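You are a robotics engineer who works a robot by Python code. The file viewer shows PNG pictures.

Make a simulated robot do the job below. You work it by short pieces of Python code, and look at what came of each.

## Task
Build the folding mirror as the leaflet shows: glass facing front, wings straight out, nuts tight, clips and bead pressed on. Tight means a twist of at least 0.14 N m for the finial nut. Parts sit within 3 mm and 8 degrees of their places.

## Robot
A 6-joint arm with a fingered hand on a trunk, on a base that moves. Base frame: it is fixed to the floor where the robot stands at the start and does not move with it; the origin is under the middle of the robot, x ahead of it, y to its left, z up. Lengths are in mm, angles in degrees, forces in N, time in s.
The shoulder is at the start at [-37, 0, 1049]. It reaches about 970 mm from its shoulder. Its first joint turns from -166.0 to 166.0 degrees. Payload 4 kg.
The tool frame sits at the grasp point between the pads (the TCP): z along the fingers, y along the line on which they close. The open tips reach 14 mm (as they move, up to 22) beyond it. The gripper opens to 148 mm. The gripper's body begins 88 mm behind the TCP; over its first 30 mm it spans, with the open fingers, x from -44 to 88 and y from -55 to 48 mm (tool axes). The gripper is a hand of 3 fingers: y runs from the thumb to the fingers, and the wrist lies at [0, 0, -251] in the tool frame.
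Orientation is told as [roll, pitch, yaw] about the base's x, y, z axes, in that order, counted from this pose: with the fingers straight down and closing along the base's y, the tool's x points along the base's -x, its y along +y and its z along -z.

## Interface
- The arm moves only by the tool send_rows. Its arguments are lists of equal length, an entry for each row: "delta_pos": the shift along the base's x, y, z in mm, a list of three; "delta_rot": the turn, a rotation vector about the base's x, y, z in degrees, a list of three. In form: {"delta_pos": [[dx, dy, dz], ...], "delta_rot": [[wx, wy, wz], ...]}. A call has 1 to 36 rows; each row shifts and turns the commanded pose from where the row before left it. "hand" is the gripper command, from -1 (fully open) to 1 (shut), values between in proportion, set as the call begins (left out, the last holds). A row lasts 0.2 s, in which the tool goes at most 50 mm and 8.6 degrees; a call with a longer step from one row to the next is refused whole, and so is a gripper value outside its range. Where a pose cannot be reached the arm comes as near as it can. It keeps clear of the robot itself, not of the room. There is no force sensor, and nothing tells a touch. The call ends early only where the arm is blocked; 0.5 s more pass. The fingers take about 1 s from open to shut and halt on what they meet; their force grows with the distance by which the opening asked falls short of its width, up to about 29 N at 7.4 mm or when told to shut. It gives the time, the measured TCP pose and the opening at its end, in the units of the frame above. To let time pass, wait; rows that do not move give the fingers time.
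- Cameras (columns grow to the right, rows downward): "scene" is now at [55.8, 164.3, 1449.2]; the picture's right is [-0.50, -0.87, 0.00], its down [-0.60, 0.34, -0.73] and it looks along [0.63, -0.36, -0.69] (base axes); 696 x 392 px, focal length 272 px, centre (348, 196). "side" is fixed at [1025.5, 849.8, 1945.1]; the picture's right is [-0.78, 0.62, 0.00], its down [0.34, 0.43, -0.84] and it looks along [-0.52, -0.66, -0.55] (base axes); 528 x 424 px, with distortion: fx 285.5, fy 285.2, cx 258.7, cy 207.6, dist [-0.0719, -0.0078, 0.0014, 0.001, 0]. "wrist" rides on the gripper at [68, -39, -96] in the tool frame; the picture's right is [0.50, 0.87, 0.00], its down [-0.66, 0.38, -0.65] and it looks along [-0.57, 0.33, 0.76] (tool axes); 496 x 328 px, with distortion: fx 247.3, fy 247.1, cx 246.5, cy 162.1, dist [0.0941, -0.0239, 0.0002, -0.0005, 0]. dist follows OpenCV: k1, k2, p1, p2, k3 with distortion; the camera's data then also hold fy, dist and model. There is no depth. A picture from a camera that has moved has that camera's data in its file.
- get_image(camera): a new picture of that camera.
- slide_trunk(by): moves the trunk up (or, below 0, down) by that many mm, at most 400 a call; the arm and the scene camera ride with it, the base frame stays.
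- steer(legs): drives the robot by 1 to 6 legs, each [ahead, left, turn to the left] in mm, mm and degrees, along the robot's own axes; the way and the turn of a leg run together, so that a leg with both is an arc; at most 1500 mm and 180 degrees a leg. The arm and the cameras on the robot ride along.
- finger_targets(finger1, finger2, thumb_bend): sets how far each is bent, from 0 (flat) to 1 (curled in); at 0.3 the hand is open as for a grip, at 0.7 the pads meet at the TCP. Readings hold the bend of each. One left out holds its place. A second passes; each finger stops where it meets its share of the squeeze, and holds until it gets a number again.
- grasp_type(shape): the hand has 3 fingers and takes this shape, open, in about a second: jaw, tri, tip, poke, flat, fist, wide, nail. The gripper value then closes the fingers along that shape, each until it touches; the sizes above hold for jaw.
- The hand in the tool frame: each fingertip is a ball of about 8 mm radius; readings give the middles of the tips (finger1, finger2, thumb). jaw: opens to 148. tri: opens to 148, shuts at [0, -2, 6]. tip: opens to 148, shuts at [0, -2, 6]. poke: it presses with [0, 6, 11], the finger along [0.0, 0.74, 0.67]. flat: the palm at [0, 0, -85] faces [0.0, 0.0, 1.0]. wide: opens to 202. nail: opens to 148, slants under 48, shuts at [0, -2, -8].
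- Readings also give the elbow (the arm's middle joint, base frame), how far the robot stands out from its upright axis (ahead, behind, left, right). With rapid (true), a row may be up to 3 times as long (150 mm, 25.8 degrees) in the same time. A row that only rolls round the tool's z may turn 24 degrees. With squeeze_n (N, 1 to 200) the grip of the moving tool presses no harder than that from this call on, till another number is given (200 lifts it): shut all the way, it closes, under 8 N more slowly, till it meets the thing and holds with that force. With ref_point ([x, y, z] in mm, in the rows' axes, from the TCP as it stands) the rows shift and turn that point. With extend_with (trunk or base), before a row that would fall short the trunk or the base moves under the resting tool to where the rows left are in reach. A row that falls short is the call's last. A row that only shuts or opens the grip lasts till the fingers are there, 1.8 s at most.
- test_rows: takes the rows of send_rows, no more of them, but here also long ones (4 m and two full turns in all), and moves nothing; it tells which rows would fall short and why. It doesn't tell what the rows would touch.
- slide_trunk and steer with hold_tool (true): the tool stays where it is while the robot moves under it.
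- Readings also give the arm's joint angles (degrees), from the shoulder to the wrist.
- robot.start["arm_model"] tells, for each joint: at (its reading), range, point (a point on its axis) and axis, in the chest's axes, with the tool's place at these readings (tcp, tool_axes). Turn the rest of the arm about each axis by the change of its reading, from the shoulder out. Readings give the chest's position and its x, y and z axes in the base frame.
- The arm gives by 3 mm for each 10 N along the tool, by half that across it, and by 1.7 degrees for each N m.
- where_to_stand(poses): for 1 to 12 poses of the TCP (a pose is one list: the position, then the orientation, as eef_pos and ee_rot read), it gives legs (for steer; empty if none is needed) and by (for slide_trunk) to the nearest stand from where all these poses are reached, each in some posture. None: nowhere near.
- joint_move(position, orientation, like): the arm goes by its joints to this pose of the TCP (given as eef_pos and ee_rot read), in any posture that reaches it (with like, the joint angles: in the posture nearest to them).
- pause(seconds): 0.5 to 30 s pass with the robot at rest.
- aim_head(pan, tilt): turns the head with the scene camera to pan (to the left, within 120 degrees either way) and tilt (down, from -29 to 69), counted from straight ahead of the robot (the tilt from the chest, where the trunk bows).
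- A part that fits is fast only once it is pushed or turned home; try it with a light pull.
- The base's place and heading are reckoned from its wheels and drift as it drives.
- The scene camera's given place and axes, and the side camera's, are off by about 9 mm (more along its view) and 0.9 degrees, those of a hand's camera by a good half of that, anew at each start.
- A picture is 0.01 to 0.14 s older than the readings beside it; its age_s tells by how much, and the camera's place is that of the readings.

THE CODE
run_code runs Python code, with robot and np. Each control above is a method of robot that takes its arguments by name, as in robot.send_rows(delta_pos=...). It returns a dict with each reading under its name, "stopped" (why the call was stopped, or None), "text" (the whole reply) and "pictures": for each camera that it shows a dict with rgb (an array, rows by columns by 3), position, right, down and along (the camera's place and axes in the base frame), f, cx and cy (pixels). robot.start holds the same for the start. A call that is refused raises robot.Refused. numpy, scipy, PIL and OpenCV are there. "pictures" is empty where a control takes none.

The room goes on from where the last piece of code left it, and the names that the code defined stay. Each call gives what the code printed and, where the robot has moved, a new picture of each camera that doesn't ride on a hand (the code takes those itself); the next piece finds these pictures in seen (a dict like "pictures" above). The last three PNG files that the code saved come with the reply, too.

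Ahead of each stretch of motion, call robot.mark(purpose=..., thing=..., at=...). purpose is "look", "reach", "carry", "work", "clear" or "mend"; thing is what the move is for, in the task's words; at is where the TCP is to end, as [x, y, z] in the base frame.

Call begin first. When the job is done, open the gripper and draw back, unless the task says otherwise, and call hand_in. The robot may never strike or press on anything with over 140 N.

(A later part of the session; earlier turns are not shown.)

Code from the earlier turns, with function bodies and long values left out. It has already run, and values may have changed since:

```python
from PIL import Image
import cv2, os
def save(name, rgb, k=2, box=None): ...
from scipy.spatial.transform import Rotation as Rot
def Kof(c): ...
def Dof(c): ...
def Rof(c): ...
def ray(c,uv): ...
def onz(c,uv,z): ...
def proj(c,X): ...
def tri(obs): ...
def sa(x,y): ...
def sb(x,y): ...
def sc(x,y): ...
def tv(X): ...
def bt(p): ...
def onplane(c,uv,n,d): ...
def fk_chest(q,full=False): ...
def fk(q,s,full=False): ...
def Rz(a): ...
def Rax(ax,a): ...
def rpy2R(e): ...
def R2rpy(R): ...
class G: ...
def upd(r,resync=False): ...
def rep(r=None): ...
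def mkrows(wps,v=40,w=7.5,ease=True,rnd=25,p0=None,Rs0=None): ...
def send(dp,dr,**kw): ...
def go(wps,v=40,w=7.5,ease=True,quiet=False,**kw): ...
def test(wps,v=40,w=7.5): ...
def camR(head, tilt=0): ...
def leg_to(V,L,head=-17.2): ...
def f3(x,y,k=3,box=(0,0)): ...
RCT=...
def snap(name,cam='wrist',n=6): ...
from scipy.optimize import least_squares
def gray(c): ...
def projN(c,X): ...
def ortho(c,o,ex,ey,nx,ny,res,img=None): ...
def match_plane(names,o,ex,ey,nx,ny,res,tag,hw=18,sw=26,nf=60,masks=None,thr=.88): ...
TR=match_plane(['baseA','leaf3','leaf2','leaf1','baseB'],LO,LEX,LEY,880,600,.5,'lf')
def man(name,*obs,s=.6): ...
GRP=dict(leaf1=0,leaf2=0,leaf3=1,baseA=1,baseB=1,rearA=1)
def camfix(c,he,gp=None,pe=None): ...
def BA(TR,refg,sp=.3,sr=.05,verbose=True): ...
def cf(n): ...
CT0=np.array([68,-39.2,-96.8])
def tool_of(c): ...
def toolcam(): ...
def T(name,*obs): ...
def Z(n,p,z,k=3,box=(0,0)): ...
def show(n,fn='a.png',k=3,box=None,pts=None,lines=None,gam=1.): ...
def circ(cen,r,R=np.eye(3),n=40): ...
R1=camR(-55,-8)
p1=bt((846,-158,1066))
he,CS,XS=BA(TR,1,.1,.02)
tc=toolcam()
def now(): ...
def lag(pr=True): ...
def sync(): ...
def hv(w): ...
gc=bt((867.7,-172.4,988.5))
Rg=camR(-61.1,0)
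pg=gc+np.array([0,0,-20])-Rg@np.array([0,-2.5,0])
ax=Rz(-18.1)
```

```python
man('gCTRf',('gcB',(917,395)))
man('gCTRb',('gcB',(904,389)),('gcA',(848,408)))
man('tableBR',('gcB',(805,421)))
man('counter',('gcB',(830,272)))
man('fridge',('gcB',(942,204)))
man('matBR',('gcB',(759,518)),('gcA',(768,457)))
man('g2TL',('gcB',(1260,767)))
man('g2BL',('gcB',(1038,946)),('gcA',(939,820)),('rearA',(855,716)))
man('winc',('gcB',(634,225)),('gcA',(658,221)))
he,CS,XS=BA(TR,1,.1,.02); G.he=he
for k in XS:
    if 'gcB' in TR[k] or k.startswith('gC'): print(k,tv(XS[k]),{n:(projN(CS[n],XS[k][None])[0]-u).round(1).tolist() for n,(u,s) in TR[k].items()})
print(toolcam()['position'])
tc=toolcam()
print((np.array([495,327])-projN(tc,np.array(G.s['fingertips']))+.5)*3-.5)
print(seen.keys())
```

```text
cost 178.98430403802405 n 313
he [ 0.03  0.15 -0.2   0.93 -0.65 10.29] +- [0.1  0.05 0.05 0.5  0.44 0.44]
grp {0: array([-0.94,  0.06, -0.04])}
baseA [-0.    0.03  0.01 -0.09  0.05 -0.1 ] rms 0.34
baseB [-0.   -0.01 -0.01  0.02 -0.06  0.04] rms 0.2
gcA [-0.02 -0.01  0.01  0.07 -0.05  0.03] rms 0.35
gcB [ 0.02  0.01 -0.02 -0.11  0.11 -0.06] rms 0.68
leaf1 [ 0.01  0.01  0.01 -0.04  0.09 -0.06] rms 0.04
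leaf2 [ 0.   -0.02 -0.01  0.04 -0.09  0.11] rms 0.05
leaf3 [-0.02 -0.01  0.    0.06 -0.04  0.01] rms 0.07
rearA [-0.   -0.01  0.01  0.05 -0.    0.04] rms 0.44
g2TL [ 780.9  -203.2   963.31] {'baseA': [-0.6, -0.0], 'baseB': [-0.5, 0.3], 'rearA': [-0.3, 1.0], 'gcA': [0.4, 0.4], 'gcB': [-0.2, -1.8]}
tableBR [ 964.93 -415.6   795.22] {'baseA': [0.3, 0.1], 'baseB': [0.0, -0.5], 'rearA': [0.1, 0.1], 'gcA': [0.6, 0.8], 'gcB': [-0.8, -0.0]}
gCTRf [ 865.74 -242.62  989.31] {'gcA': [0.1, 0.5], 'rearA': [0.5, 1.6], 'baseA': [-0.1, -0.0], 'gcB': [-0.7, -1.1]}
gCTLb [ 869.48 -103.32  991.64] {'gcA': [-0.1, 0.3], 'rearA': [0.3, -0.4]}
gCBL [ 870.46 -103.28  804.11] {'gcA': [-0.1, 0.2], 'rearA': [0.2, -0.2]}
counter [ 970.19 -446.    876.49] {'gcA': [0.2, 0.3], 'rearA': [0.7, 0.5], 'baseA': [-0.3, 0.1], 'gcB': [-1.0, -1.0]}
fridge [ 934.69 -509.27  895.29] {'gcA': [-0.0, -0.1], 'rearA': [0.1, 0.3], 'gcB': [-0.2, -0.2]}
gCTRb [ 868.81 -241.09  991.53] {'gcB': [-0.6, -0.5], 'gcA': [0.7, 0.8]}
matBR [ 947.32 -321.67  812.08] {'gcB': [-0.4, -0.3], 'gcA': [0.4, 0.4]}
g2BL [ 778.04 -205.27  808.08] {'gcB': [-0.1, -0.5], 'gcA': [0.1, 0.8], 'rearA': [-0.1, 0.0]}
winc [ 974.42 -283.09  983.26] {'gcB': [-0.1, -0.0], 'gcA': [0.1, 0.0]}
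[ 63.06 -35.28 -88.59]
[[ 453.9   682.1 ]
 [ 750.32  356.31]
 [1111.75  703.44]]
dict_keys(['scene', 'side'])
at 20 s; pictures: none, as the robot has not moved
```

```python
print({n:c.get('nav') for n,c in G.pics.items()})
he2,CS2,XS2=BA(TR,1,.7,.1)
for k in XS2:
    if 'gcB' in TR[k] or k.startswith('gC') or k.startswith('post'): print(k,tv(XS2[k]),{n:(projN(CS2[n],XS2[k][None])[0]-u).round(1).tolist() for n,(u,s) in TR[k].items()})
for n in ['leaf1','leaf2','leaf3','baseA','baseB','rearA','gcA','gcB']:
    c=G.pics[n]; pc,Rt=tool_of(c); s=c['s']; pf,Rf=fk(np.array(s['joint angles']),s)
    print(n,'eef-cam',tv(s['eef_pos']-pc),'fk-cam',tv(pf-pc),tv(Rot.from_matrix(Rf@Rt.T).as_rotvec(degrees=True)),s['chest position'],s['robot x, y, heading'])
```

```text
{'leaf1': None, 'leaf2': None, 'leaf3': None, 'baseA': None, 'sceneA': None, 'baseB': None, 'rearA': 6, 'gcA': 6, 'gcB': 5}
cost 116.1931810523453 n 313
he [-0.07  0.06 -0.08 -0.76 -0.19  8.28] +- [0.17 0.12 0.17 1.44 1.11 1.64]
grp {0: array([-0.76, -0.03,  0.07])}
baseA [-0.03  0.02  0.02 -0.18  0.08 -0.36] rms 0.33
baseB [-0.01  0.04  0.01 -0.21 -0.24 -0.27] rms 0.18
gcA [-0.06 -0.06 -0.02  0.09 -0.26  0.08] rms 0.2
gcB [-0.01  0.03 -0.07 -0.49  0.45 -0.42] rms 0.26
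leaf1 [ 0.04  0.01  0.01 -0.29  0.59 -0.09] rms 0.03
leaf2 [ 0.06 -0.02 -0.02  0.29 -0.59  0.25] rms 0.04
leaf3 [-0.05 -0.    0.01  0.58 -0.1   0.05] rms 0.05
rearA [0.04 0.   0.08 0.21 0.07 0.74] rms 0.26
postL [ 549.5   -19.17 1042.77] {'baseA': [0.5, 0.1], 'baseB': [-0.4, 0.1]}
postR [ 536.78 -193.23 1042.15] {'baseA': [-0.1, 0.0], 'baseB': [0.1, -0.0]}
g2TL [ 779.01 -203.33  965.43] {'baseA': [-0.3, 0.1], 'baseB': [-0.1, 0.2], 'rearA': [-0.3, 0.2], 'gcA': [-0.1, -0.2], 'gcB': [0.2, -0.2]}
tableBR [ 963.86 -415.54  796.25] {'baseA': [0.5, -0.0], 'baseB': [0.1, -0.4], 'rearA': [-0.1, -0.2], 'gcA': [0.6, 0.6], 'gcB': [-0.4, 0.4]}
gCTRf [ 864.05 -242.84  990.71] {'gcA': [-0.1, -0.1], 'rearA': [0.2, 0.7], 'baseA': [0.0, -0.1], 'gcB': [-0.2, -0.2]}
gCTLb [ 867.02 -103.69  995.98] {'gcA': [-0.1, 0.3], 'rearA': [0.3, -0.4]}
gCBL [ 868.76 -103.27  806.32] {'gcA': [-0.0, 0.1], 'rearA': [0.1, -0.1]}
counter [ 969.29 -445.99  877.74] {'gcA': [0.2, 0.2], 'rearA': [0.4, 0.2], 'baseA': [-0.2, 0.1], 'gcB': [-0.5, -0.4]}
fridge [ 933.67 -508.76  896.88] {'gcA': [-0.0, -0.3], 'rearA': [-0.1, -0.1], 'gcB': [0.2, 0.3]}
gCTRb [ 867.28 -242.38  991.61] {'gcB': [-0.1, -0.1], 'gcA': [0.2, 0.2]}
matBR [ 947.13 -324.11  809.21] {'gcB': [-0.1, -0.1], 'gcA': [0.1, 0.1]}
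g2BL [ 776.36 -204.25  812.9 ] {'gcB': [0.0, 0.1], 'gcA': [-0.1, 0.1], 'rearA': [0.2, -0.3]}
winc [ 976.   -286.79  981.37] {'gcB': [0.3, 0.1], 'gcA': [-0.3, -0.1]}
leaf1 eef-cam [-0.62  0.08 -1.15] fk-cam [-1.15 -0.29 -0.18] [ 0.06 -0.   -0.01] [-67.5, -0.2, 1054.7] [-1.0, -2.2, 0.2]
leaf2 eef-cam [ 0.33 -0.26 -0.08] fk-cam [-0.7  -1.27  1.  ] [ 0.05 -0.08 -0.11] [-67.6, -0.3, 1054.7] [-1.0, -2.2, 0.2]
leaf3 eef-cam [ 1.24 -0.5   0.33] fk-cam [1.5  0.99 0.01] [-0.07  0.02  0.03] [207.3, -86.4, 1166.1] [246.5, -99.9, -17.6]
baseA eef-cam [-0.65  1.51 -0.71] fk-cam [0.34 0.04 0.31] [-0.14 -0.08  0.02] [207.4, -86.6, 1166.1] [246.5, -100.0, -17.6]
baseB eef-cam [ 0.05 -1.41 -0.04] fk-cam [ 0.78 -0.42  0.5 ] [-0.1   0.01 -0.05] [207.6, -86.8, 1166.1] [246.5, -100.0, -17.6]
rearA eef-cam [-0.18  0.08  0.87] fk-cam [0.9  0.36 1.27] [-0.02 -0.05  0.1 ] [207.5, -86.8, 1166.1] [246.5, -100.0, -17.6]
gcA eef-cam [ 0.23  0.06 -0.26] fk-cam [ 1.22 -0.4   0.62] [-0.18 -0.02 -0.06] [207.4, -86.7, 1166.1] [246.5, -99.9, -17.6]
gcB eef-cam [ 0.27  0.96 -0.2 ] fk-cam [-0.53  0.58 -0.77] [ 0.03  0.12 -0.02] [207.5, -86.7, 1166.1] [246.6, -100.0, -17.6]
at 20 s; pictures: none, as the robot has not moved
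```

```python
def fuse(c):
    pc,Rc=tool_of(c); s=c['s']; pe=np.array(s['eef_pos']); Re=rpy2R(s['ee_rot'])
    if np.linalg.norm(pe-pc)>4: print('pose mismatch',pe-pc); return pc,Rc
    R=Rot.from_matrix(np.array([Rc,Re])).mean().as_matrix()
    cam=(c['position']+pe+R@CT0)/2
    return cam-R@CT0,R
def fuse_store(n):
    c=G.pics[n]
    if 'raw' in c: return
    p,R=fuse(c); c['raw']=(c['position'].copy(),Rof(c)); c['position']=p+R@CT0; c['right'],c['down'],c['along']=RCT@R.T
for n in GRP: fuse_store(n)
_snap0=snap; G.grp=1
def snap(name,n=4):
    c=_snap0(name,'wrist',n); fuse_store(name); GRP[name]=G.grp; return c
def now():
    c=dict(robot.get_image(camera='wrist')['pictures']['wrist']); c['s']=G.s; return fuse(c)
he,CS,XS=BA(TR,1,.4,.05); G.he=he
for k in XS:
    if k.startswith('gC') or k.startswith('post') or k.startswith('ch') or k.startswith('fr'): print(k,tv(XS[k]))
sync()
gc=bt((867.3,-172.8,990.5)); pg=gc+np.array([0,0,-20])-Rg@np.array([0,-2.5,0])
robot.mark(purpose='reach',thing='centre glass',at=pg.tolist())
go([(pg,Rg)],v=20,hand=hv(50)); lag()
c=snap('gcC'); show('gcC',gam=.8,lines=[[gc+ax@np.array([a,b,0]) for a,b in[(-1.5,-70),(-1.5,70),(1.5,70),(1.5,-70),(-1.5,-70)]]])
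print(G.s['fingertips'])
```

```text
cost 123.07435740687771 n 313
he [-0.11  0.12 -0.06 -0.72 -0.18  8.56] +- [0.13 0.08 0.12 1.01 0.76 1.06]
grp {0: array([-0.48, -0.42,  0.13])}
baseA [-0.02  0.02 -0.01 -0.14 -0.46 -0.03] rms 0.33
baseB [ 0.02  0.    0.01  0.01  0.43 -0.16] rms 0.18
gcA [-0.02 -0.04  0.    0.3  -0.17  0.09] rms 0.23
gcB [ 0.    0.02 -0.03 -0.49  0.19 -0.19] rms 0.29
leaf1 [ 0.    0.    0.01 -0.11  0.29  0.13] rms 0.03
leaf2 [ 0.02 -0.02 -0.01  0.11 -0.29  0.12] rms 0.04
leaf3 [-0.    0.01 -0.    0.19  0.04 -0.27] rms 0.05
rearA [-0.   -0.    0.03  0.13 -0.03  0.3 ] rms 0.29
fr126_58 [ 512.96 -124.27  834.49]
fr82_66 [ 509.16 -103.16  834.65]
fr33_51 [516.46 -79.73 834.01]
postL [ 549.55  -19.13 1042.42]
postR [ 536.74 -193.22 1041.96]
chLfo [ 543.32  -31.13 1007.76]
chLbo [ 554.72  -31.05 1007.79]
chRfo [ 532.31 -180.29 1007.53]
chRbo [ 543.88 -181.08 1007.5 ]
gCTRf [ 864.16 -243.15  990.24]
gCTLb [ 867.08 -103.78  995.19]
gCBL [ 867.47 -103.7   810.06]
fridge [ 933.57 -509.44  896.34]
gCTRb [ 867.35 -242.41  991.4 ]
true [ 872.09 -171.54 1017.11] lag [1.89 0.9  0.61] rot lag [-0.25 -0.04  0.12]
t 21.6 stop None | tcp [ 869.36 -172.75  969.6 ] cmd [ 869.8  -172.84  970.5 ] rot [0.0, -0.2, -108.5] w 51.2 q [13.6, 47.3, 0.0, 69.0, 1.0, 59.2, -13.1]
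true [ 869.12 -172.94  969.86] lag [-0.68 -0.1  -0.64] rot lag [-0.19  0.   -0.38]
[[28.1, 15.5, 5.7], [-28.9, 17.2, 5.3], [0.1, -33.7, 6.4]]
at 22 s; pictures: scene, side, a.png
```

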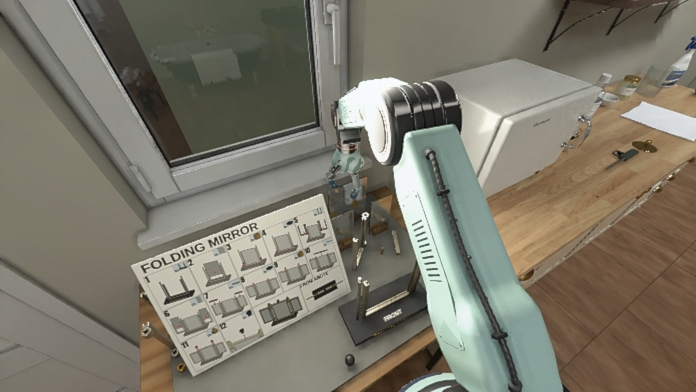

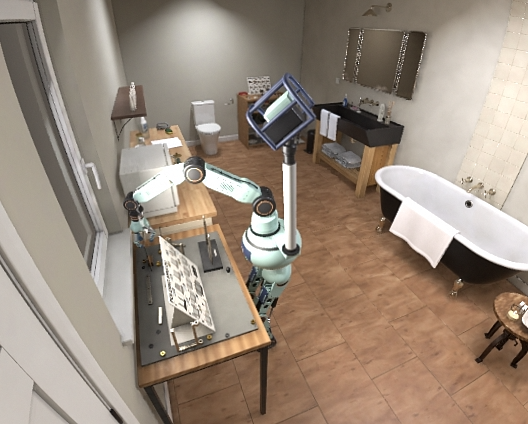

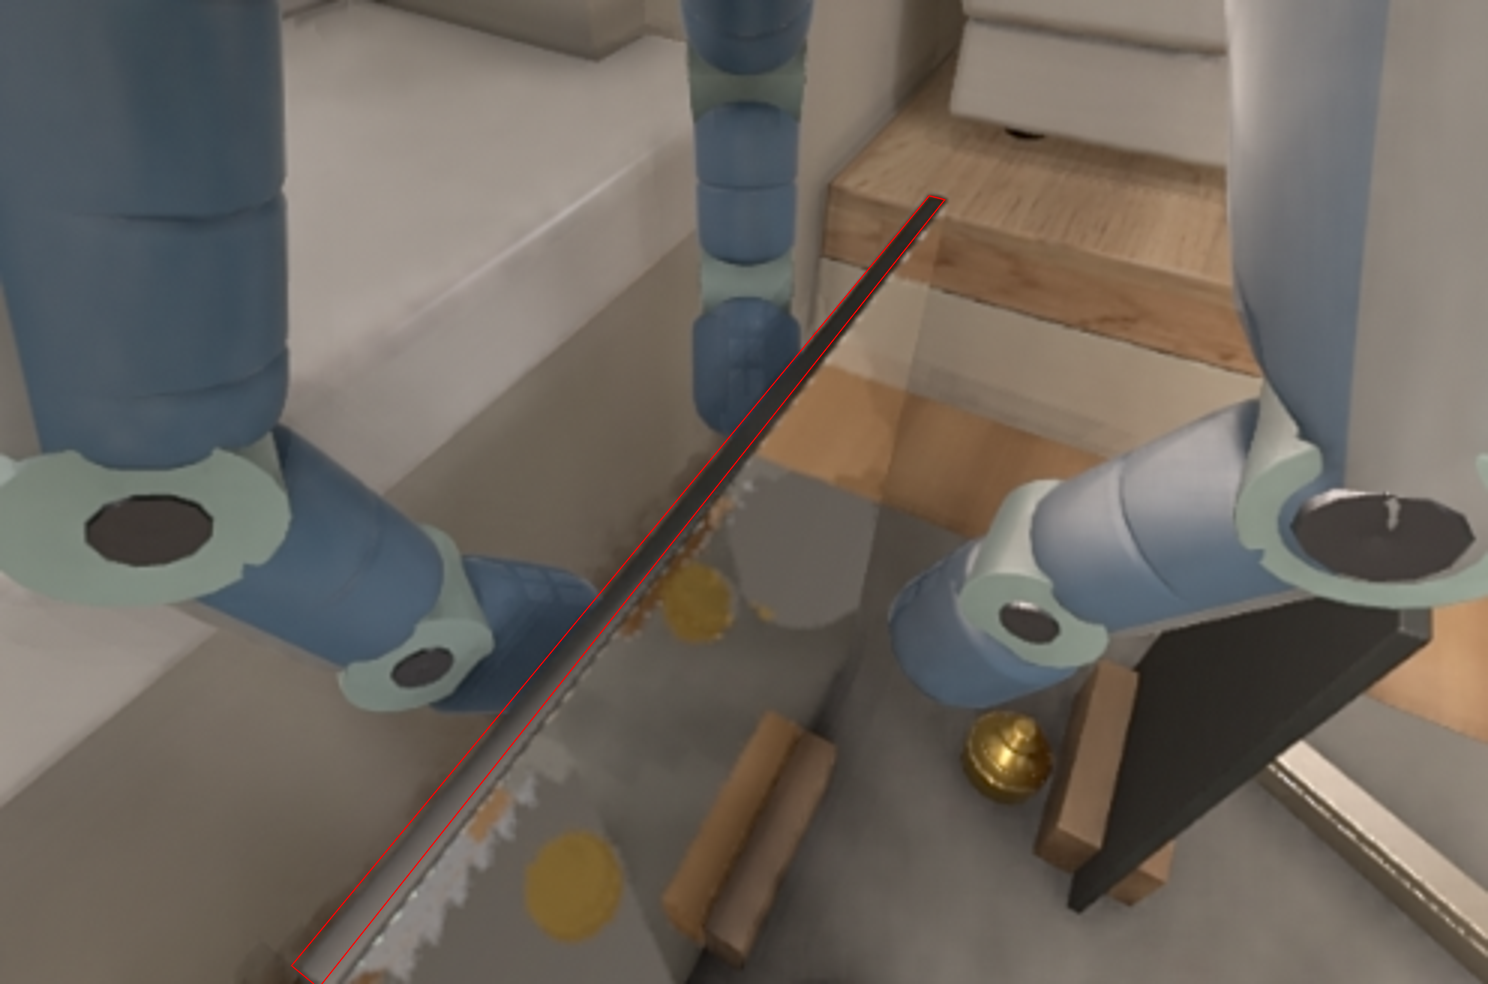

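```python
def grip(h,sq=None,n=1):
    kw={} if sq is None else dict(squeeze_n=sq)
    r=upd(robot.send_rows(delta_pos=[[0,0,0]]*n,delta_rot=[[0,0,0]]*n,hand=h,**kw)); rep(); print(r['fingertips'],r['bend']); return r
grip(1,18); lag()
c=snap('gcD'); show('gcD',gam=.8,lines=[[gc+ax@np.array([a,b,0]) for a,b in[(-1.5,-70),(-1.5,70),(1.5,70),(1.5,-70),(-1.5,-70)]]])
```

```text
t 23.9 stop None | tcp [ 869.45 -173.03  969.5 ] cmd [ 869.8  -172.84  970.5 ] rot [0.0, -0.2, -108.5] w 6.3 q [13.6, 47.3, 0.0, 68.9, 1.0, 59.2, -13.1]
[[12.2, 6.6, 6.5], [-7.9, 4.9, 8.1], [1.2, -11.7, 6.5]] [0.67, 0.69, 0.68]
true [ 869.21 -173.23  969.81] lag [-0.59 -0.39 -0.69] rot lag [-0.19  0.01 -0.38]
at 24 s; pictures: scene, side, a.png
```

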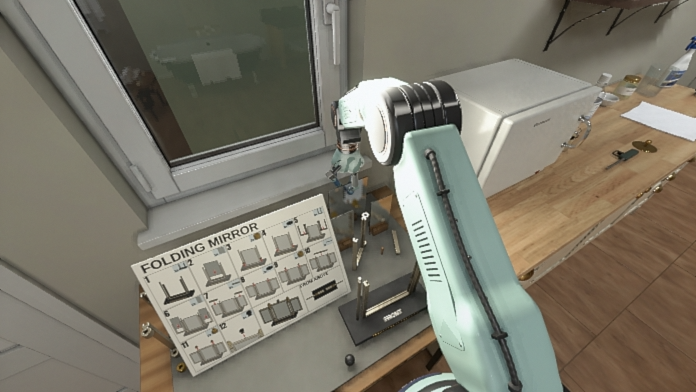

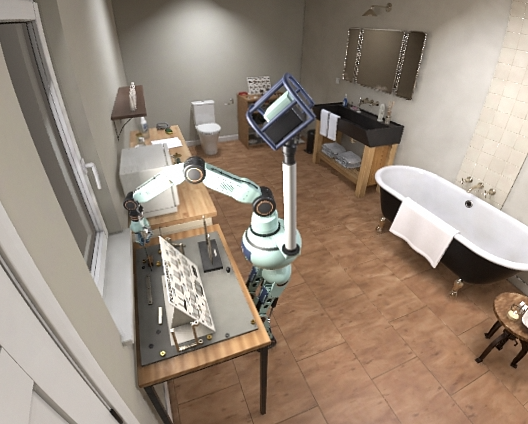

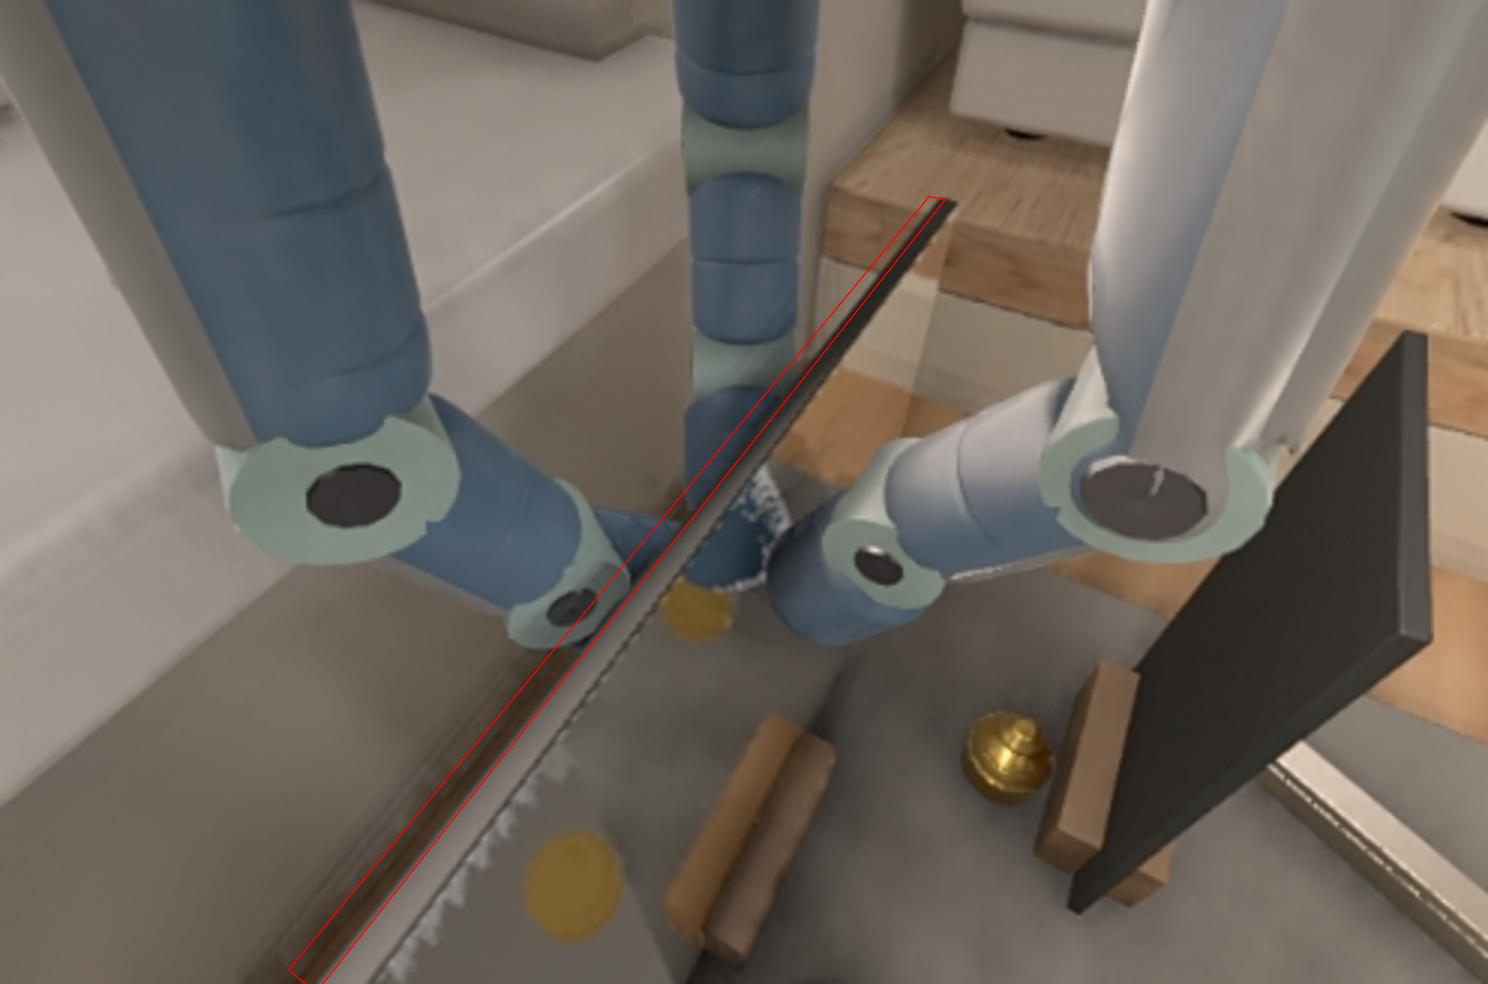

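```python
robot.mark(purpose='carry',thing='centre glass',at=bt((543.5,-106,1190)).tolist())
go([(G.p+[0,0,30],None,12),(G.p+[0,0,175],None,35)]); lag()
print(G.s['fingertips'])
c=snap('gcE'); show('gcE',gam=.8)
```

```text
t 26.2 stop None | tcp [ 870.69 -174.33 1144.5 ] cmd [ 869.8  -172.84 1145.5 ] rot [0.0, -0.2, -108.5] w 6.2 q [13.9, 39.6, 0.0, 53.8, 0.9, 82.1, -13.0]
true [ 870.37 -174.08 1144.77] lag [ 0.57 -1.24 -0.73] rot lag [-0.21  0.03 -0.34]
[[5.8, 4.2, 4.5], [-3.8, 4.4, 4.4], [-0.3, -10.1, 4.9]]
at 26 s; pictures: scene, side, a.png
```

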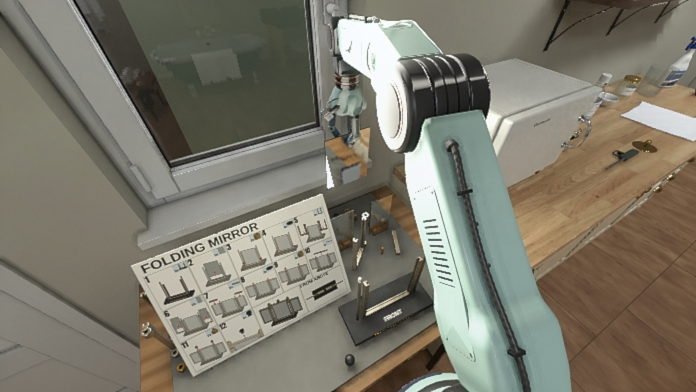

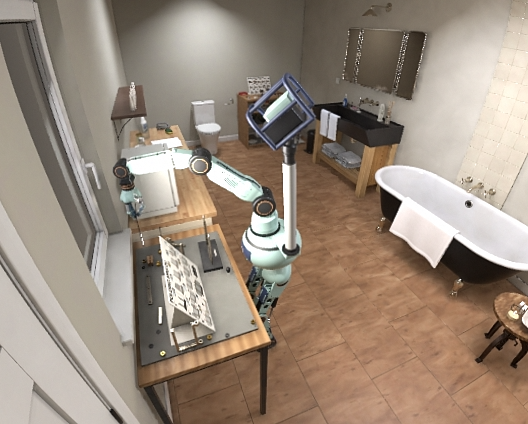

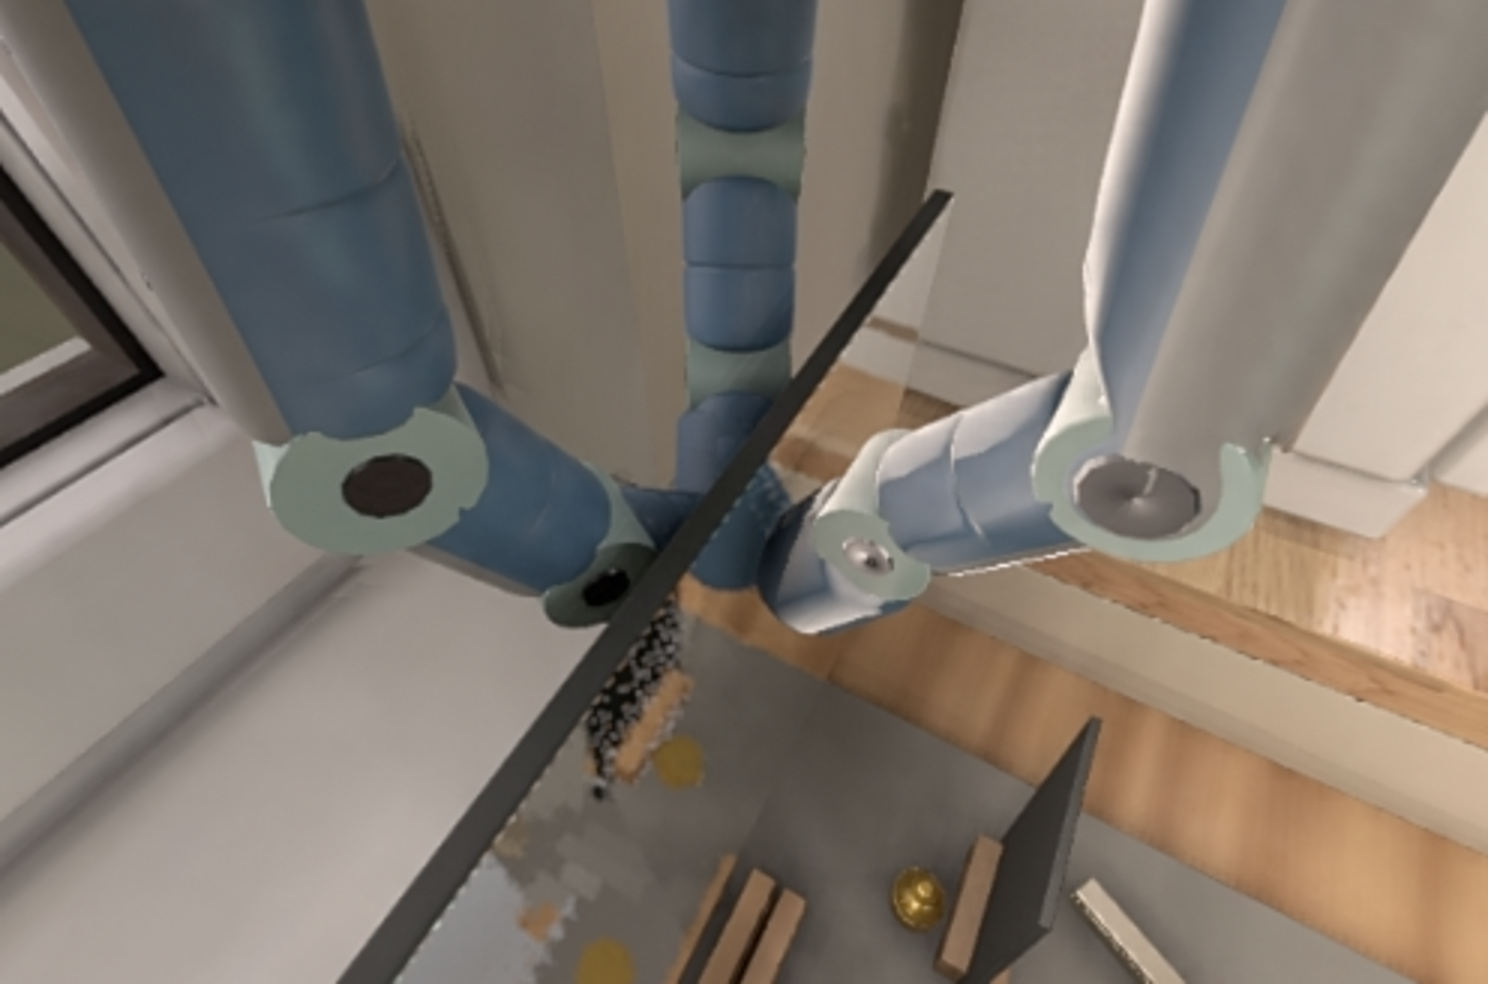

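```python
def showe(n,fn='a.png',k=6,box=None,lo=None,hi=None,lines=None,pts=None,grid=0):
    c=G.pics[n]; im=np.asarray(c['rgb'],np.float32)[::-1,::-1]; box=box or (0,0,496,328)
    im=im[box[1]:box[3],box[0]:box[2]]
    lo=np.percentile(im,1) if lo is None else lo; hi=np.percentile(im,99.5) if hi is None else hi
    im=np.clip(cv2.resize((im-lo)/(hi-lo)*255,None,fx=k,fy=k,interpolation=cv2.INTER_CUBIC),0,255).astype(np.uint8)
    def P_(X):
        uv=projN(cf(n),np.atleast_2d(X)); return (np.array([495,327])-uv-np.array(box[:2])+.5)*k-.5
    cols=[(255,0,0),(0,255,0),(0,200,255),(255,0,255),(255,255,0)]
    for i,L_ in enumerate(lines or []):
        q=P_(L_); q=q[np.abs(q).max(1)<5000]
        if len(q)>1: cv2.polylines(im,[(q*16).astype(np.int32)],False,cols[i%5],1,cv2.LINE_AA,4)
    if pts is not None:
        for q in P_(np.array(pts)): cv2.circle(im,tuple((q*16).astype(int).tolist()),40,(255,0,0),-1,cv2.LINE_AA,4)
    if fn: Image.fromarray(im).save(fn)
    return im
def poly(P,n=12):
    P=np.array(P,float); return np.concatenate([np.linspace(P[i],P[i+1],n) for i in range(len(P)-1)])
def inhand(n,P):
    p,R=tool_of(n); return np.array(P)@R.T+p
pane=poly([(-70,-4.5,-20.5),(-70,-4.5,158),(70,-4.5,158),(70,-4.5,-20.5),(-70,-4.5,-20.5)])
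c=snap('gcE',10)
showe('gcE','a.png',6,(150,50,350,328),40,190)
showe('gcE','b.png',6,(150,50,350,328),40,190,lines=[inhand('gcE',pane)])
save('c.png',seen['scene']['rgb'],8,(290,100,410,240))
```

```text
at 26 s; pictures: a.png, b.png, c.png
```

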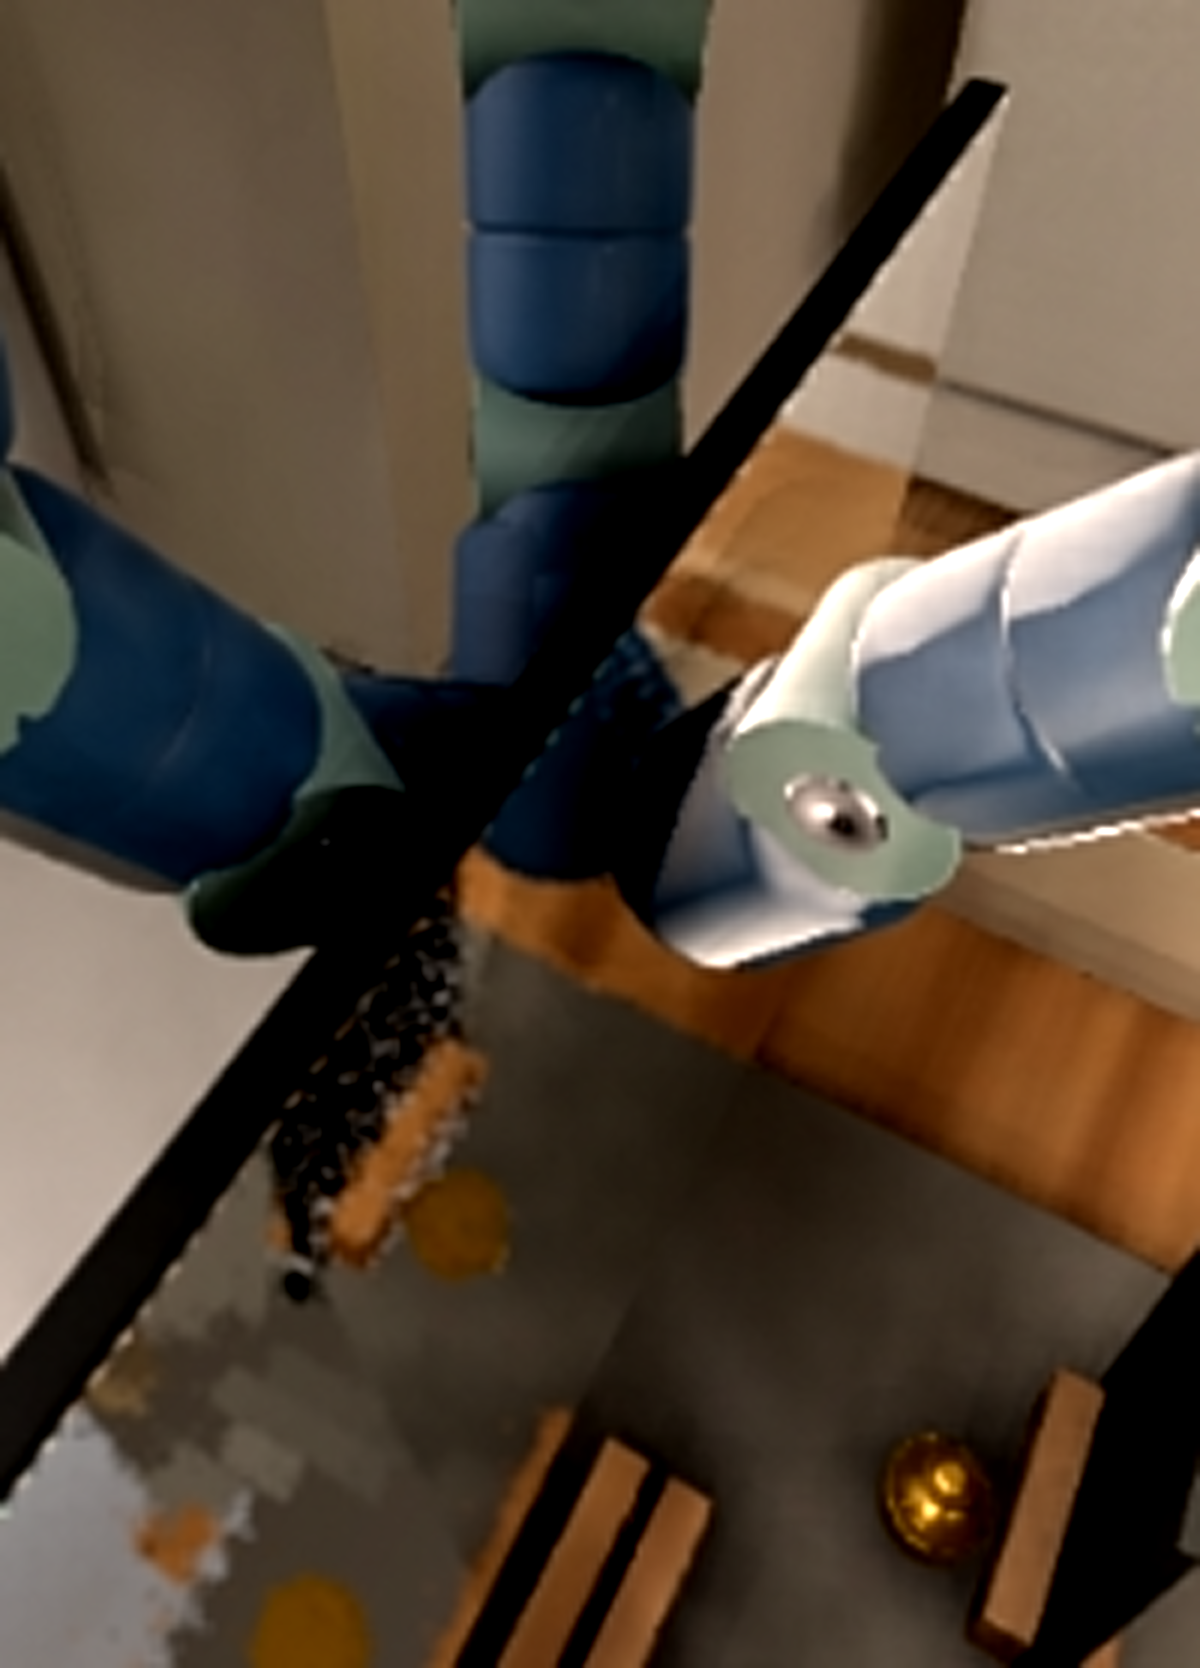

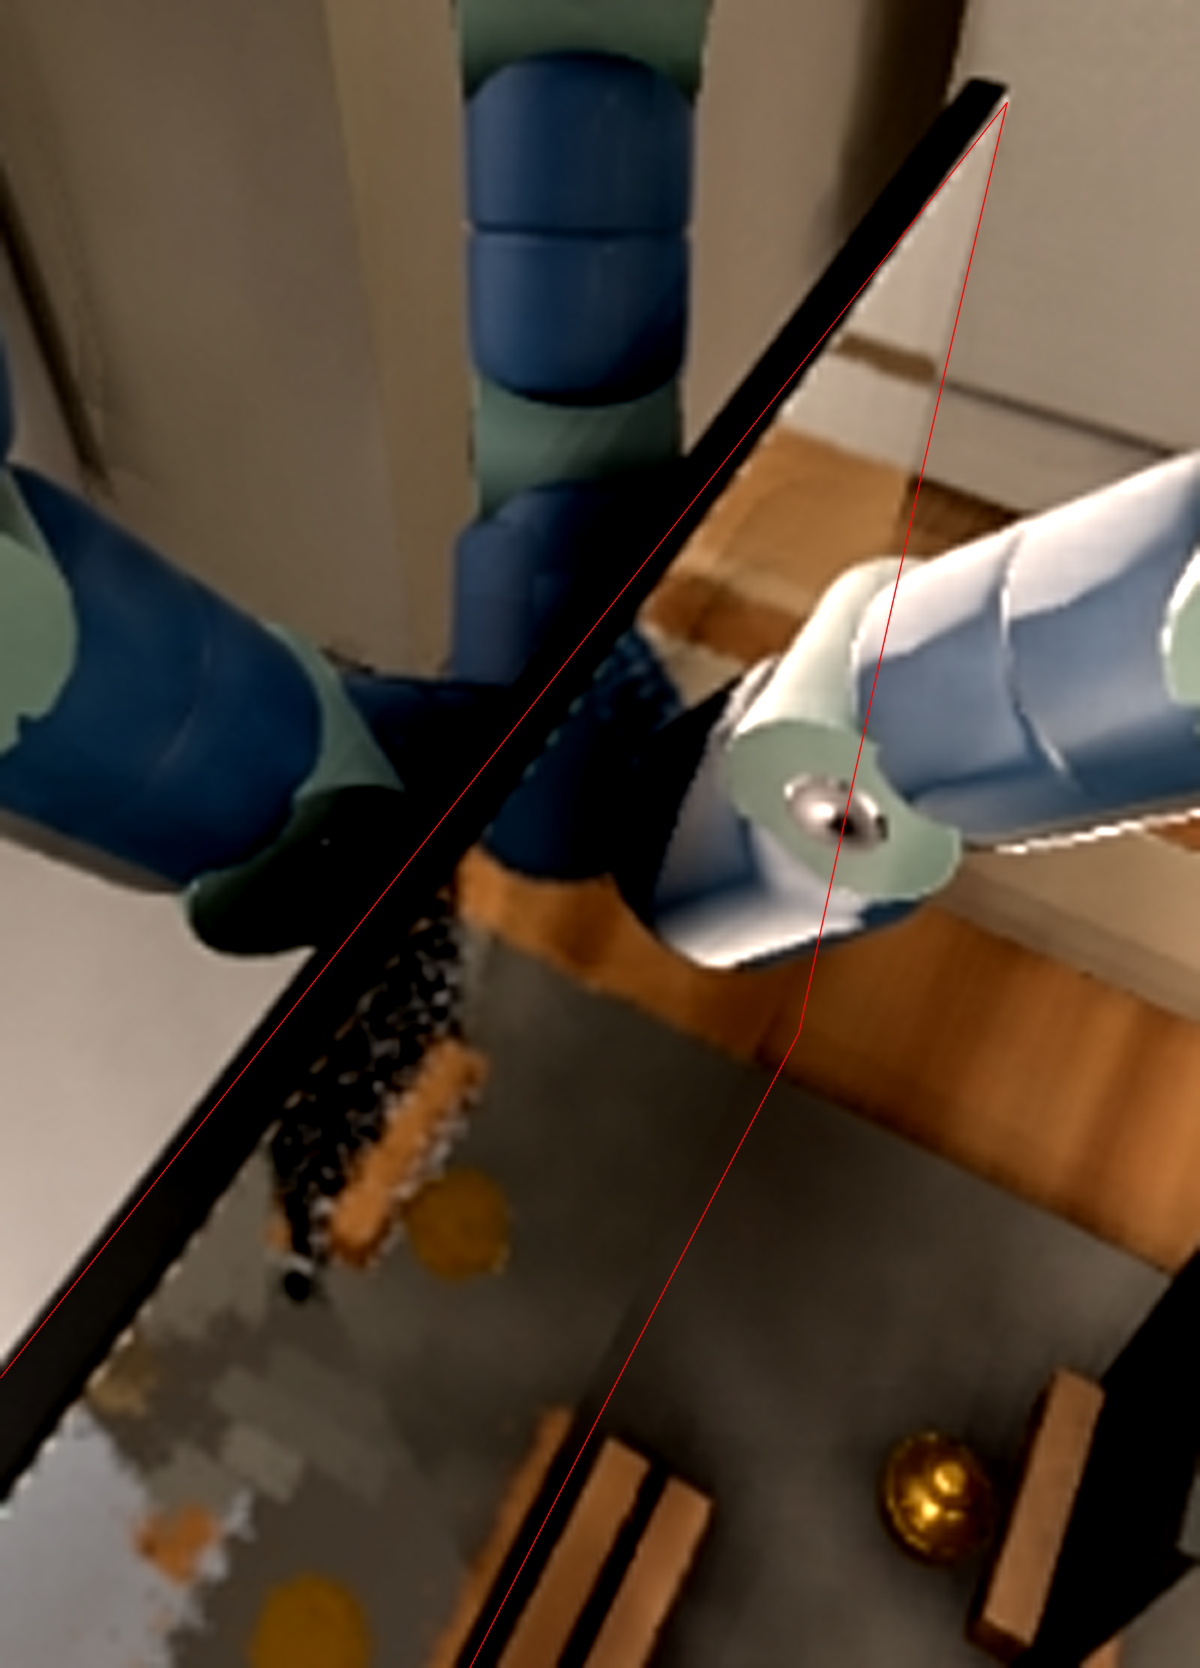

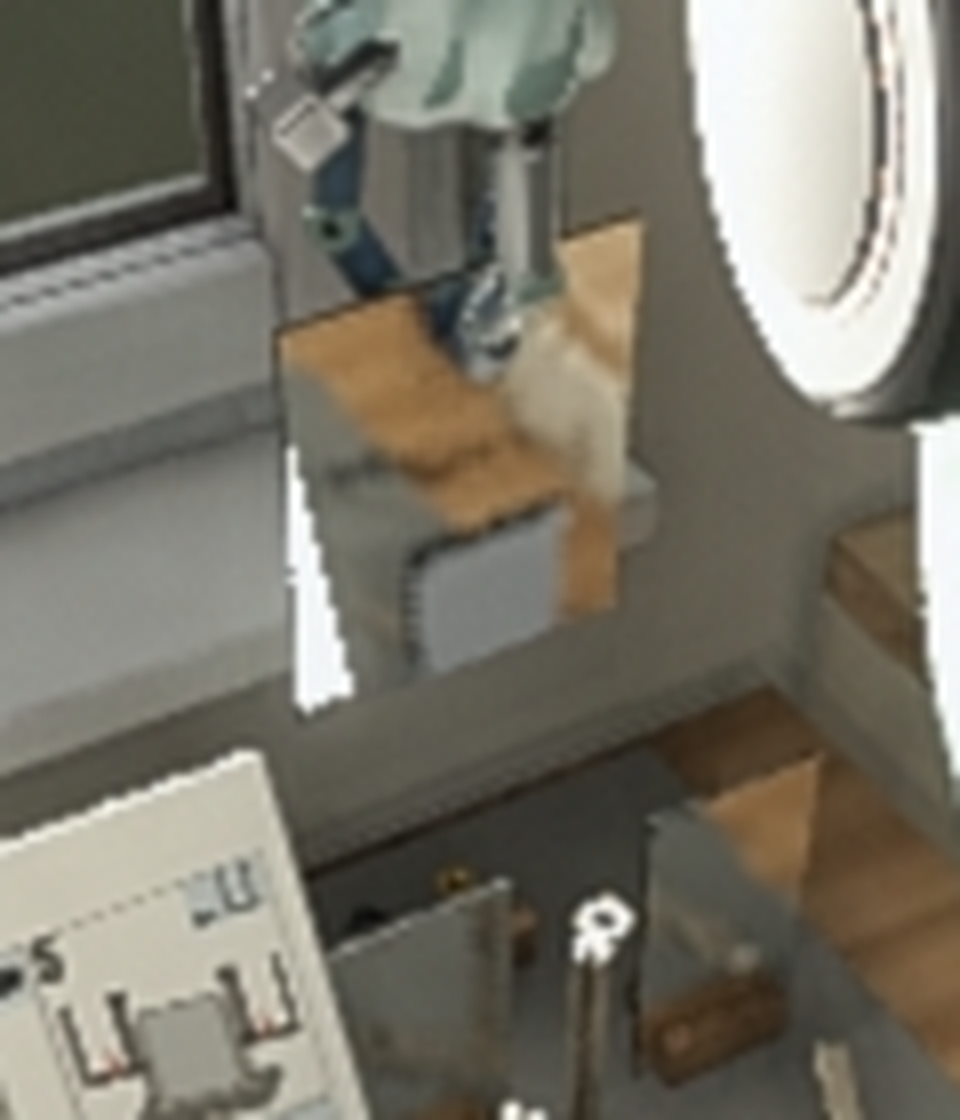

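```python
def edge_pts(c,A,B,n=25,sr=2.5,minS=2.,pol=None):
    """subpixel edge points near the projection of segment AB"""
    img=np.asarray(c['rgb'],np.float32); ts=np.linspace(0,1,n); X=A+(B-A)*ts[:,None]
    uv=projN(c,X); uv2=projN(c,X+(B-A)*1e-3); out=[]
    for k in range(n):
        if not(4<uv[k,0]<491 and 4<uv[k,1]<323): continue
        t=uv2[k]-uv[k]; t/=np.linalg.norm(t); nn=np.array([-t[1],t[0]])
        s=np.arange(-sr-1,sr+1.01,.25); P=uv[k]+s[:,None,None]*nn+np.array([-1.5,-.5,.5,1.5])[None,:,None]*t
        pr=cv2.remap(img,P[...,0].astype(np.float32),P[...,1].astype(np.float32),cv2.INTER_CUBIC).mean(1)
        d=(pr[4:]-pr[:-4]); g=np.linalg.norm(d,axis=1) if pol is None else np.maximum(0,pol*d.mean(1))*1.7; ss=s[2:-2]
        i=int(np.argmax(g))
        if i in(0,len(g)-1) or g[i]<minS: continue
        di=.5*(g[i-1]-g[i+1])/(g[i-1]-2*g[i]+g[i+1]-1e-9)
        out.append((ts[k],uv[k]+(ss[i]+di*.25)*nn,nn,g[i]))
    return out
def fit_edges(c,model,x0,sig,iters=(4,2.5,1.5),verbose=True,extra=None):
    """model(x)-> list of (A,B[,pol]) world segments"""
    x=np.array(x0,float); x0=x.copy(); sig=np.array(sig,float)
    for sr in iters:
        segs=model(x); obs=[edge_pts(c,s[0],s[1],sr=sr,pol=s[2] if len(s)>2 else None) for s in segs]
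        def res(x):
            r=[]
            for s,o in zip(model(x),obs):
                if not o: continue
                ts=np.array([q[0] for q in o]); uv=projN(c,s[0]+(s[1]-s[0])*ts[:,None])
                e=np.sum((uv-np.array([q[1] for q in o]))*np.array([q[2] for q in o]),1)/.3
                r.append(np.sign(e)*np.sqrt(2*np.log1p(e*e/2))*.5)
            r.append((x-x0)/sig)
            if extra: r.append(extra(x))
            return np.concatenate(r)
        S=least_squares(res,x); x=S.x
    if verbose:
        print('fit',x,'+-',np.sqrt(np.diag(np.linalg.inv(S.jac.T@S.jac))))
        for s,o in zip(model(x),obs):
            if o:
                ts=np.array([q[0] for q in o]); e=np.sum((projN(c,s[0]+(s[1]-s[0])*ts[:,None])-np.array([q[1] for q in o]))*np.array([q[2] for q in o]),1)
                print('  seg n',len(o),'med',np.median(e).round(2),'mad',np.median(np.abs(e)).round(2),'S',np.median([q[3] for q in o]).round(0))
    return x
def toolview(n):
    c=toolcam(); c['rgb']=G.pics[n]['rgb']; return c
def pane_pts(x,P,W=140,H=178):  # P: (along -1..1, side, depth 0..1); x: top centre xyz, rotvec deg, thickness
    R=Rot.from_rotvec(np.radians(x[3:6])).as_matrix(); P=np.array(P,float)*[W/2,x[6]/2,H]
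    return P@R.T+x[:3]
def pane_model(W=140,H=178,bot=(-.9,.45)):
    def m(x):
        p=lambda *a: pane_pts(x,[a],W,H)[0]
        return [(p(-.95,1,0),p(-.25,1,0)),(p(.3,1,0),p(.7,1,0)),(p(-.95,-1,0),p(-.25,-1,0)),(p(.2,-1,0),p(.7,-1,0)),(p(-1,-.5,0),p(-1,.5,0)),(p(-1,-1,.03),p(-1,-1,.3)),(p(bot[0],-1,1),p(bot[1],-1,1))]
    return m
def pane_outline(x,W=140,H=178): return [poly(pane_pts(x,P,W,H)) for P in([(-1,-1,0),(-1,-1,1),(1,-1,1),(1,-1,0),(-1,-1,0)],[(-1,-1,0),(-1,1,0),(1,1,0),(1,-1,0)])]
xp=fit_edges(toolview('gcE'),pane_model(),[0,-4,-21,-1,0,-2.5,4],[2,2,1.5,2,2,4,.5])
showe('gcE','b.png',6,(150,50,350,328),20,190,lines=[inhand('gcE',l) for l in pane_outline(xp)])
print(pane_pts(xp,[(-1,0,1),(1,0,1),(-1,0,0),(1,0,0)]))
```

```text
fit [ -0.94  -4.56 -21.39  -1.69  -0.07  -1.81   3.79] +- [1.68 0.4  0.78 0.08 0.46 0.18 0.07]
  seg n 25 med 0.1 mad 0.1 S 60.0
  seg n 24 med -0.06 mad 0.08 S 68.0
  seg n 25 med -0.1 mad 0.1 S 134.0
  seg n 22 med 0.1 mad 0.15 S 40.0
  seg n 25 med 0.01 mad 0.04 S 100.0
  seg n 25 med 0.01 mad 0.07 S 20.0
  seg n 19 med -0.02 mad 0.08 S 11.0
[[-71.05   2.92 156.41]
 [ 68.88  -1.51 156.66]
 [-70.91  -2.34 -21.51]
 [ 69.02  -6.77 -21.27]]
at 26 s; pictures: b.png
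```

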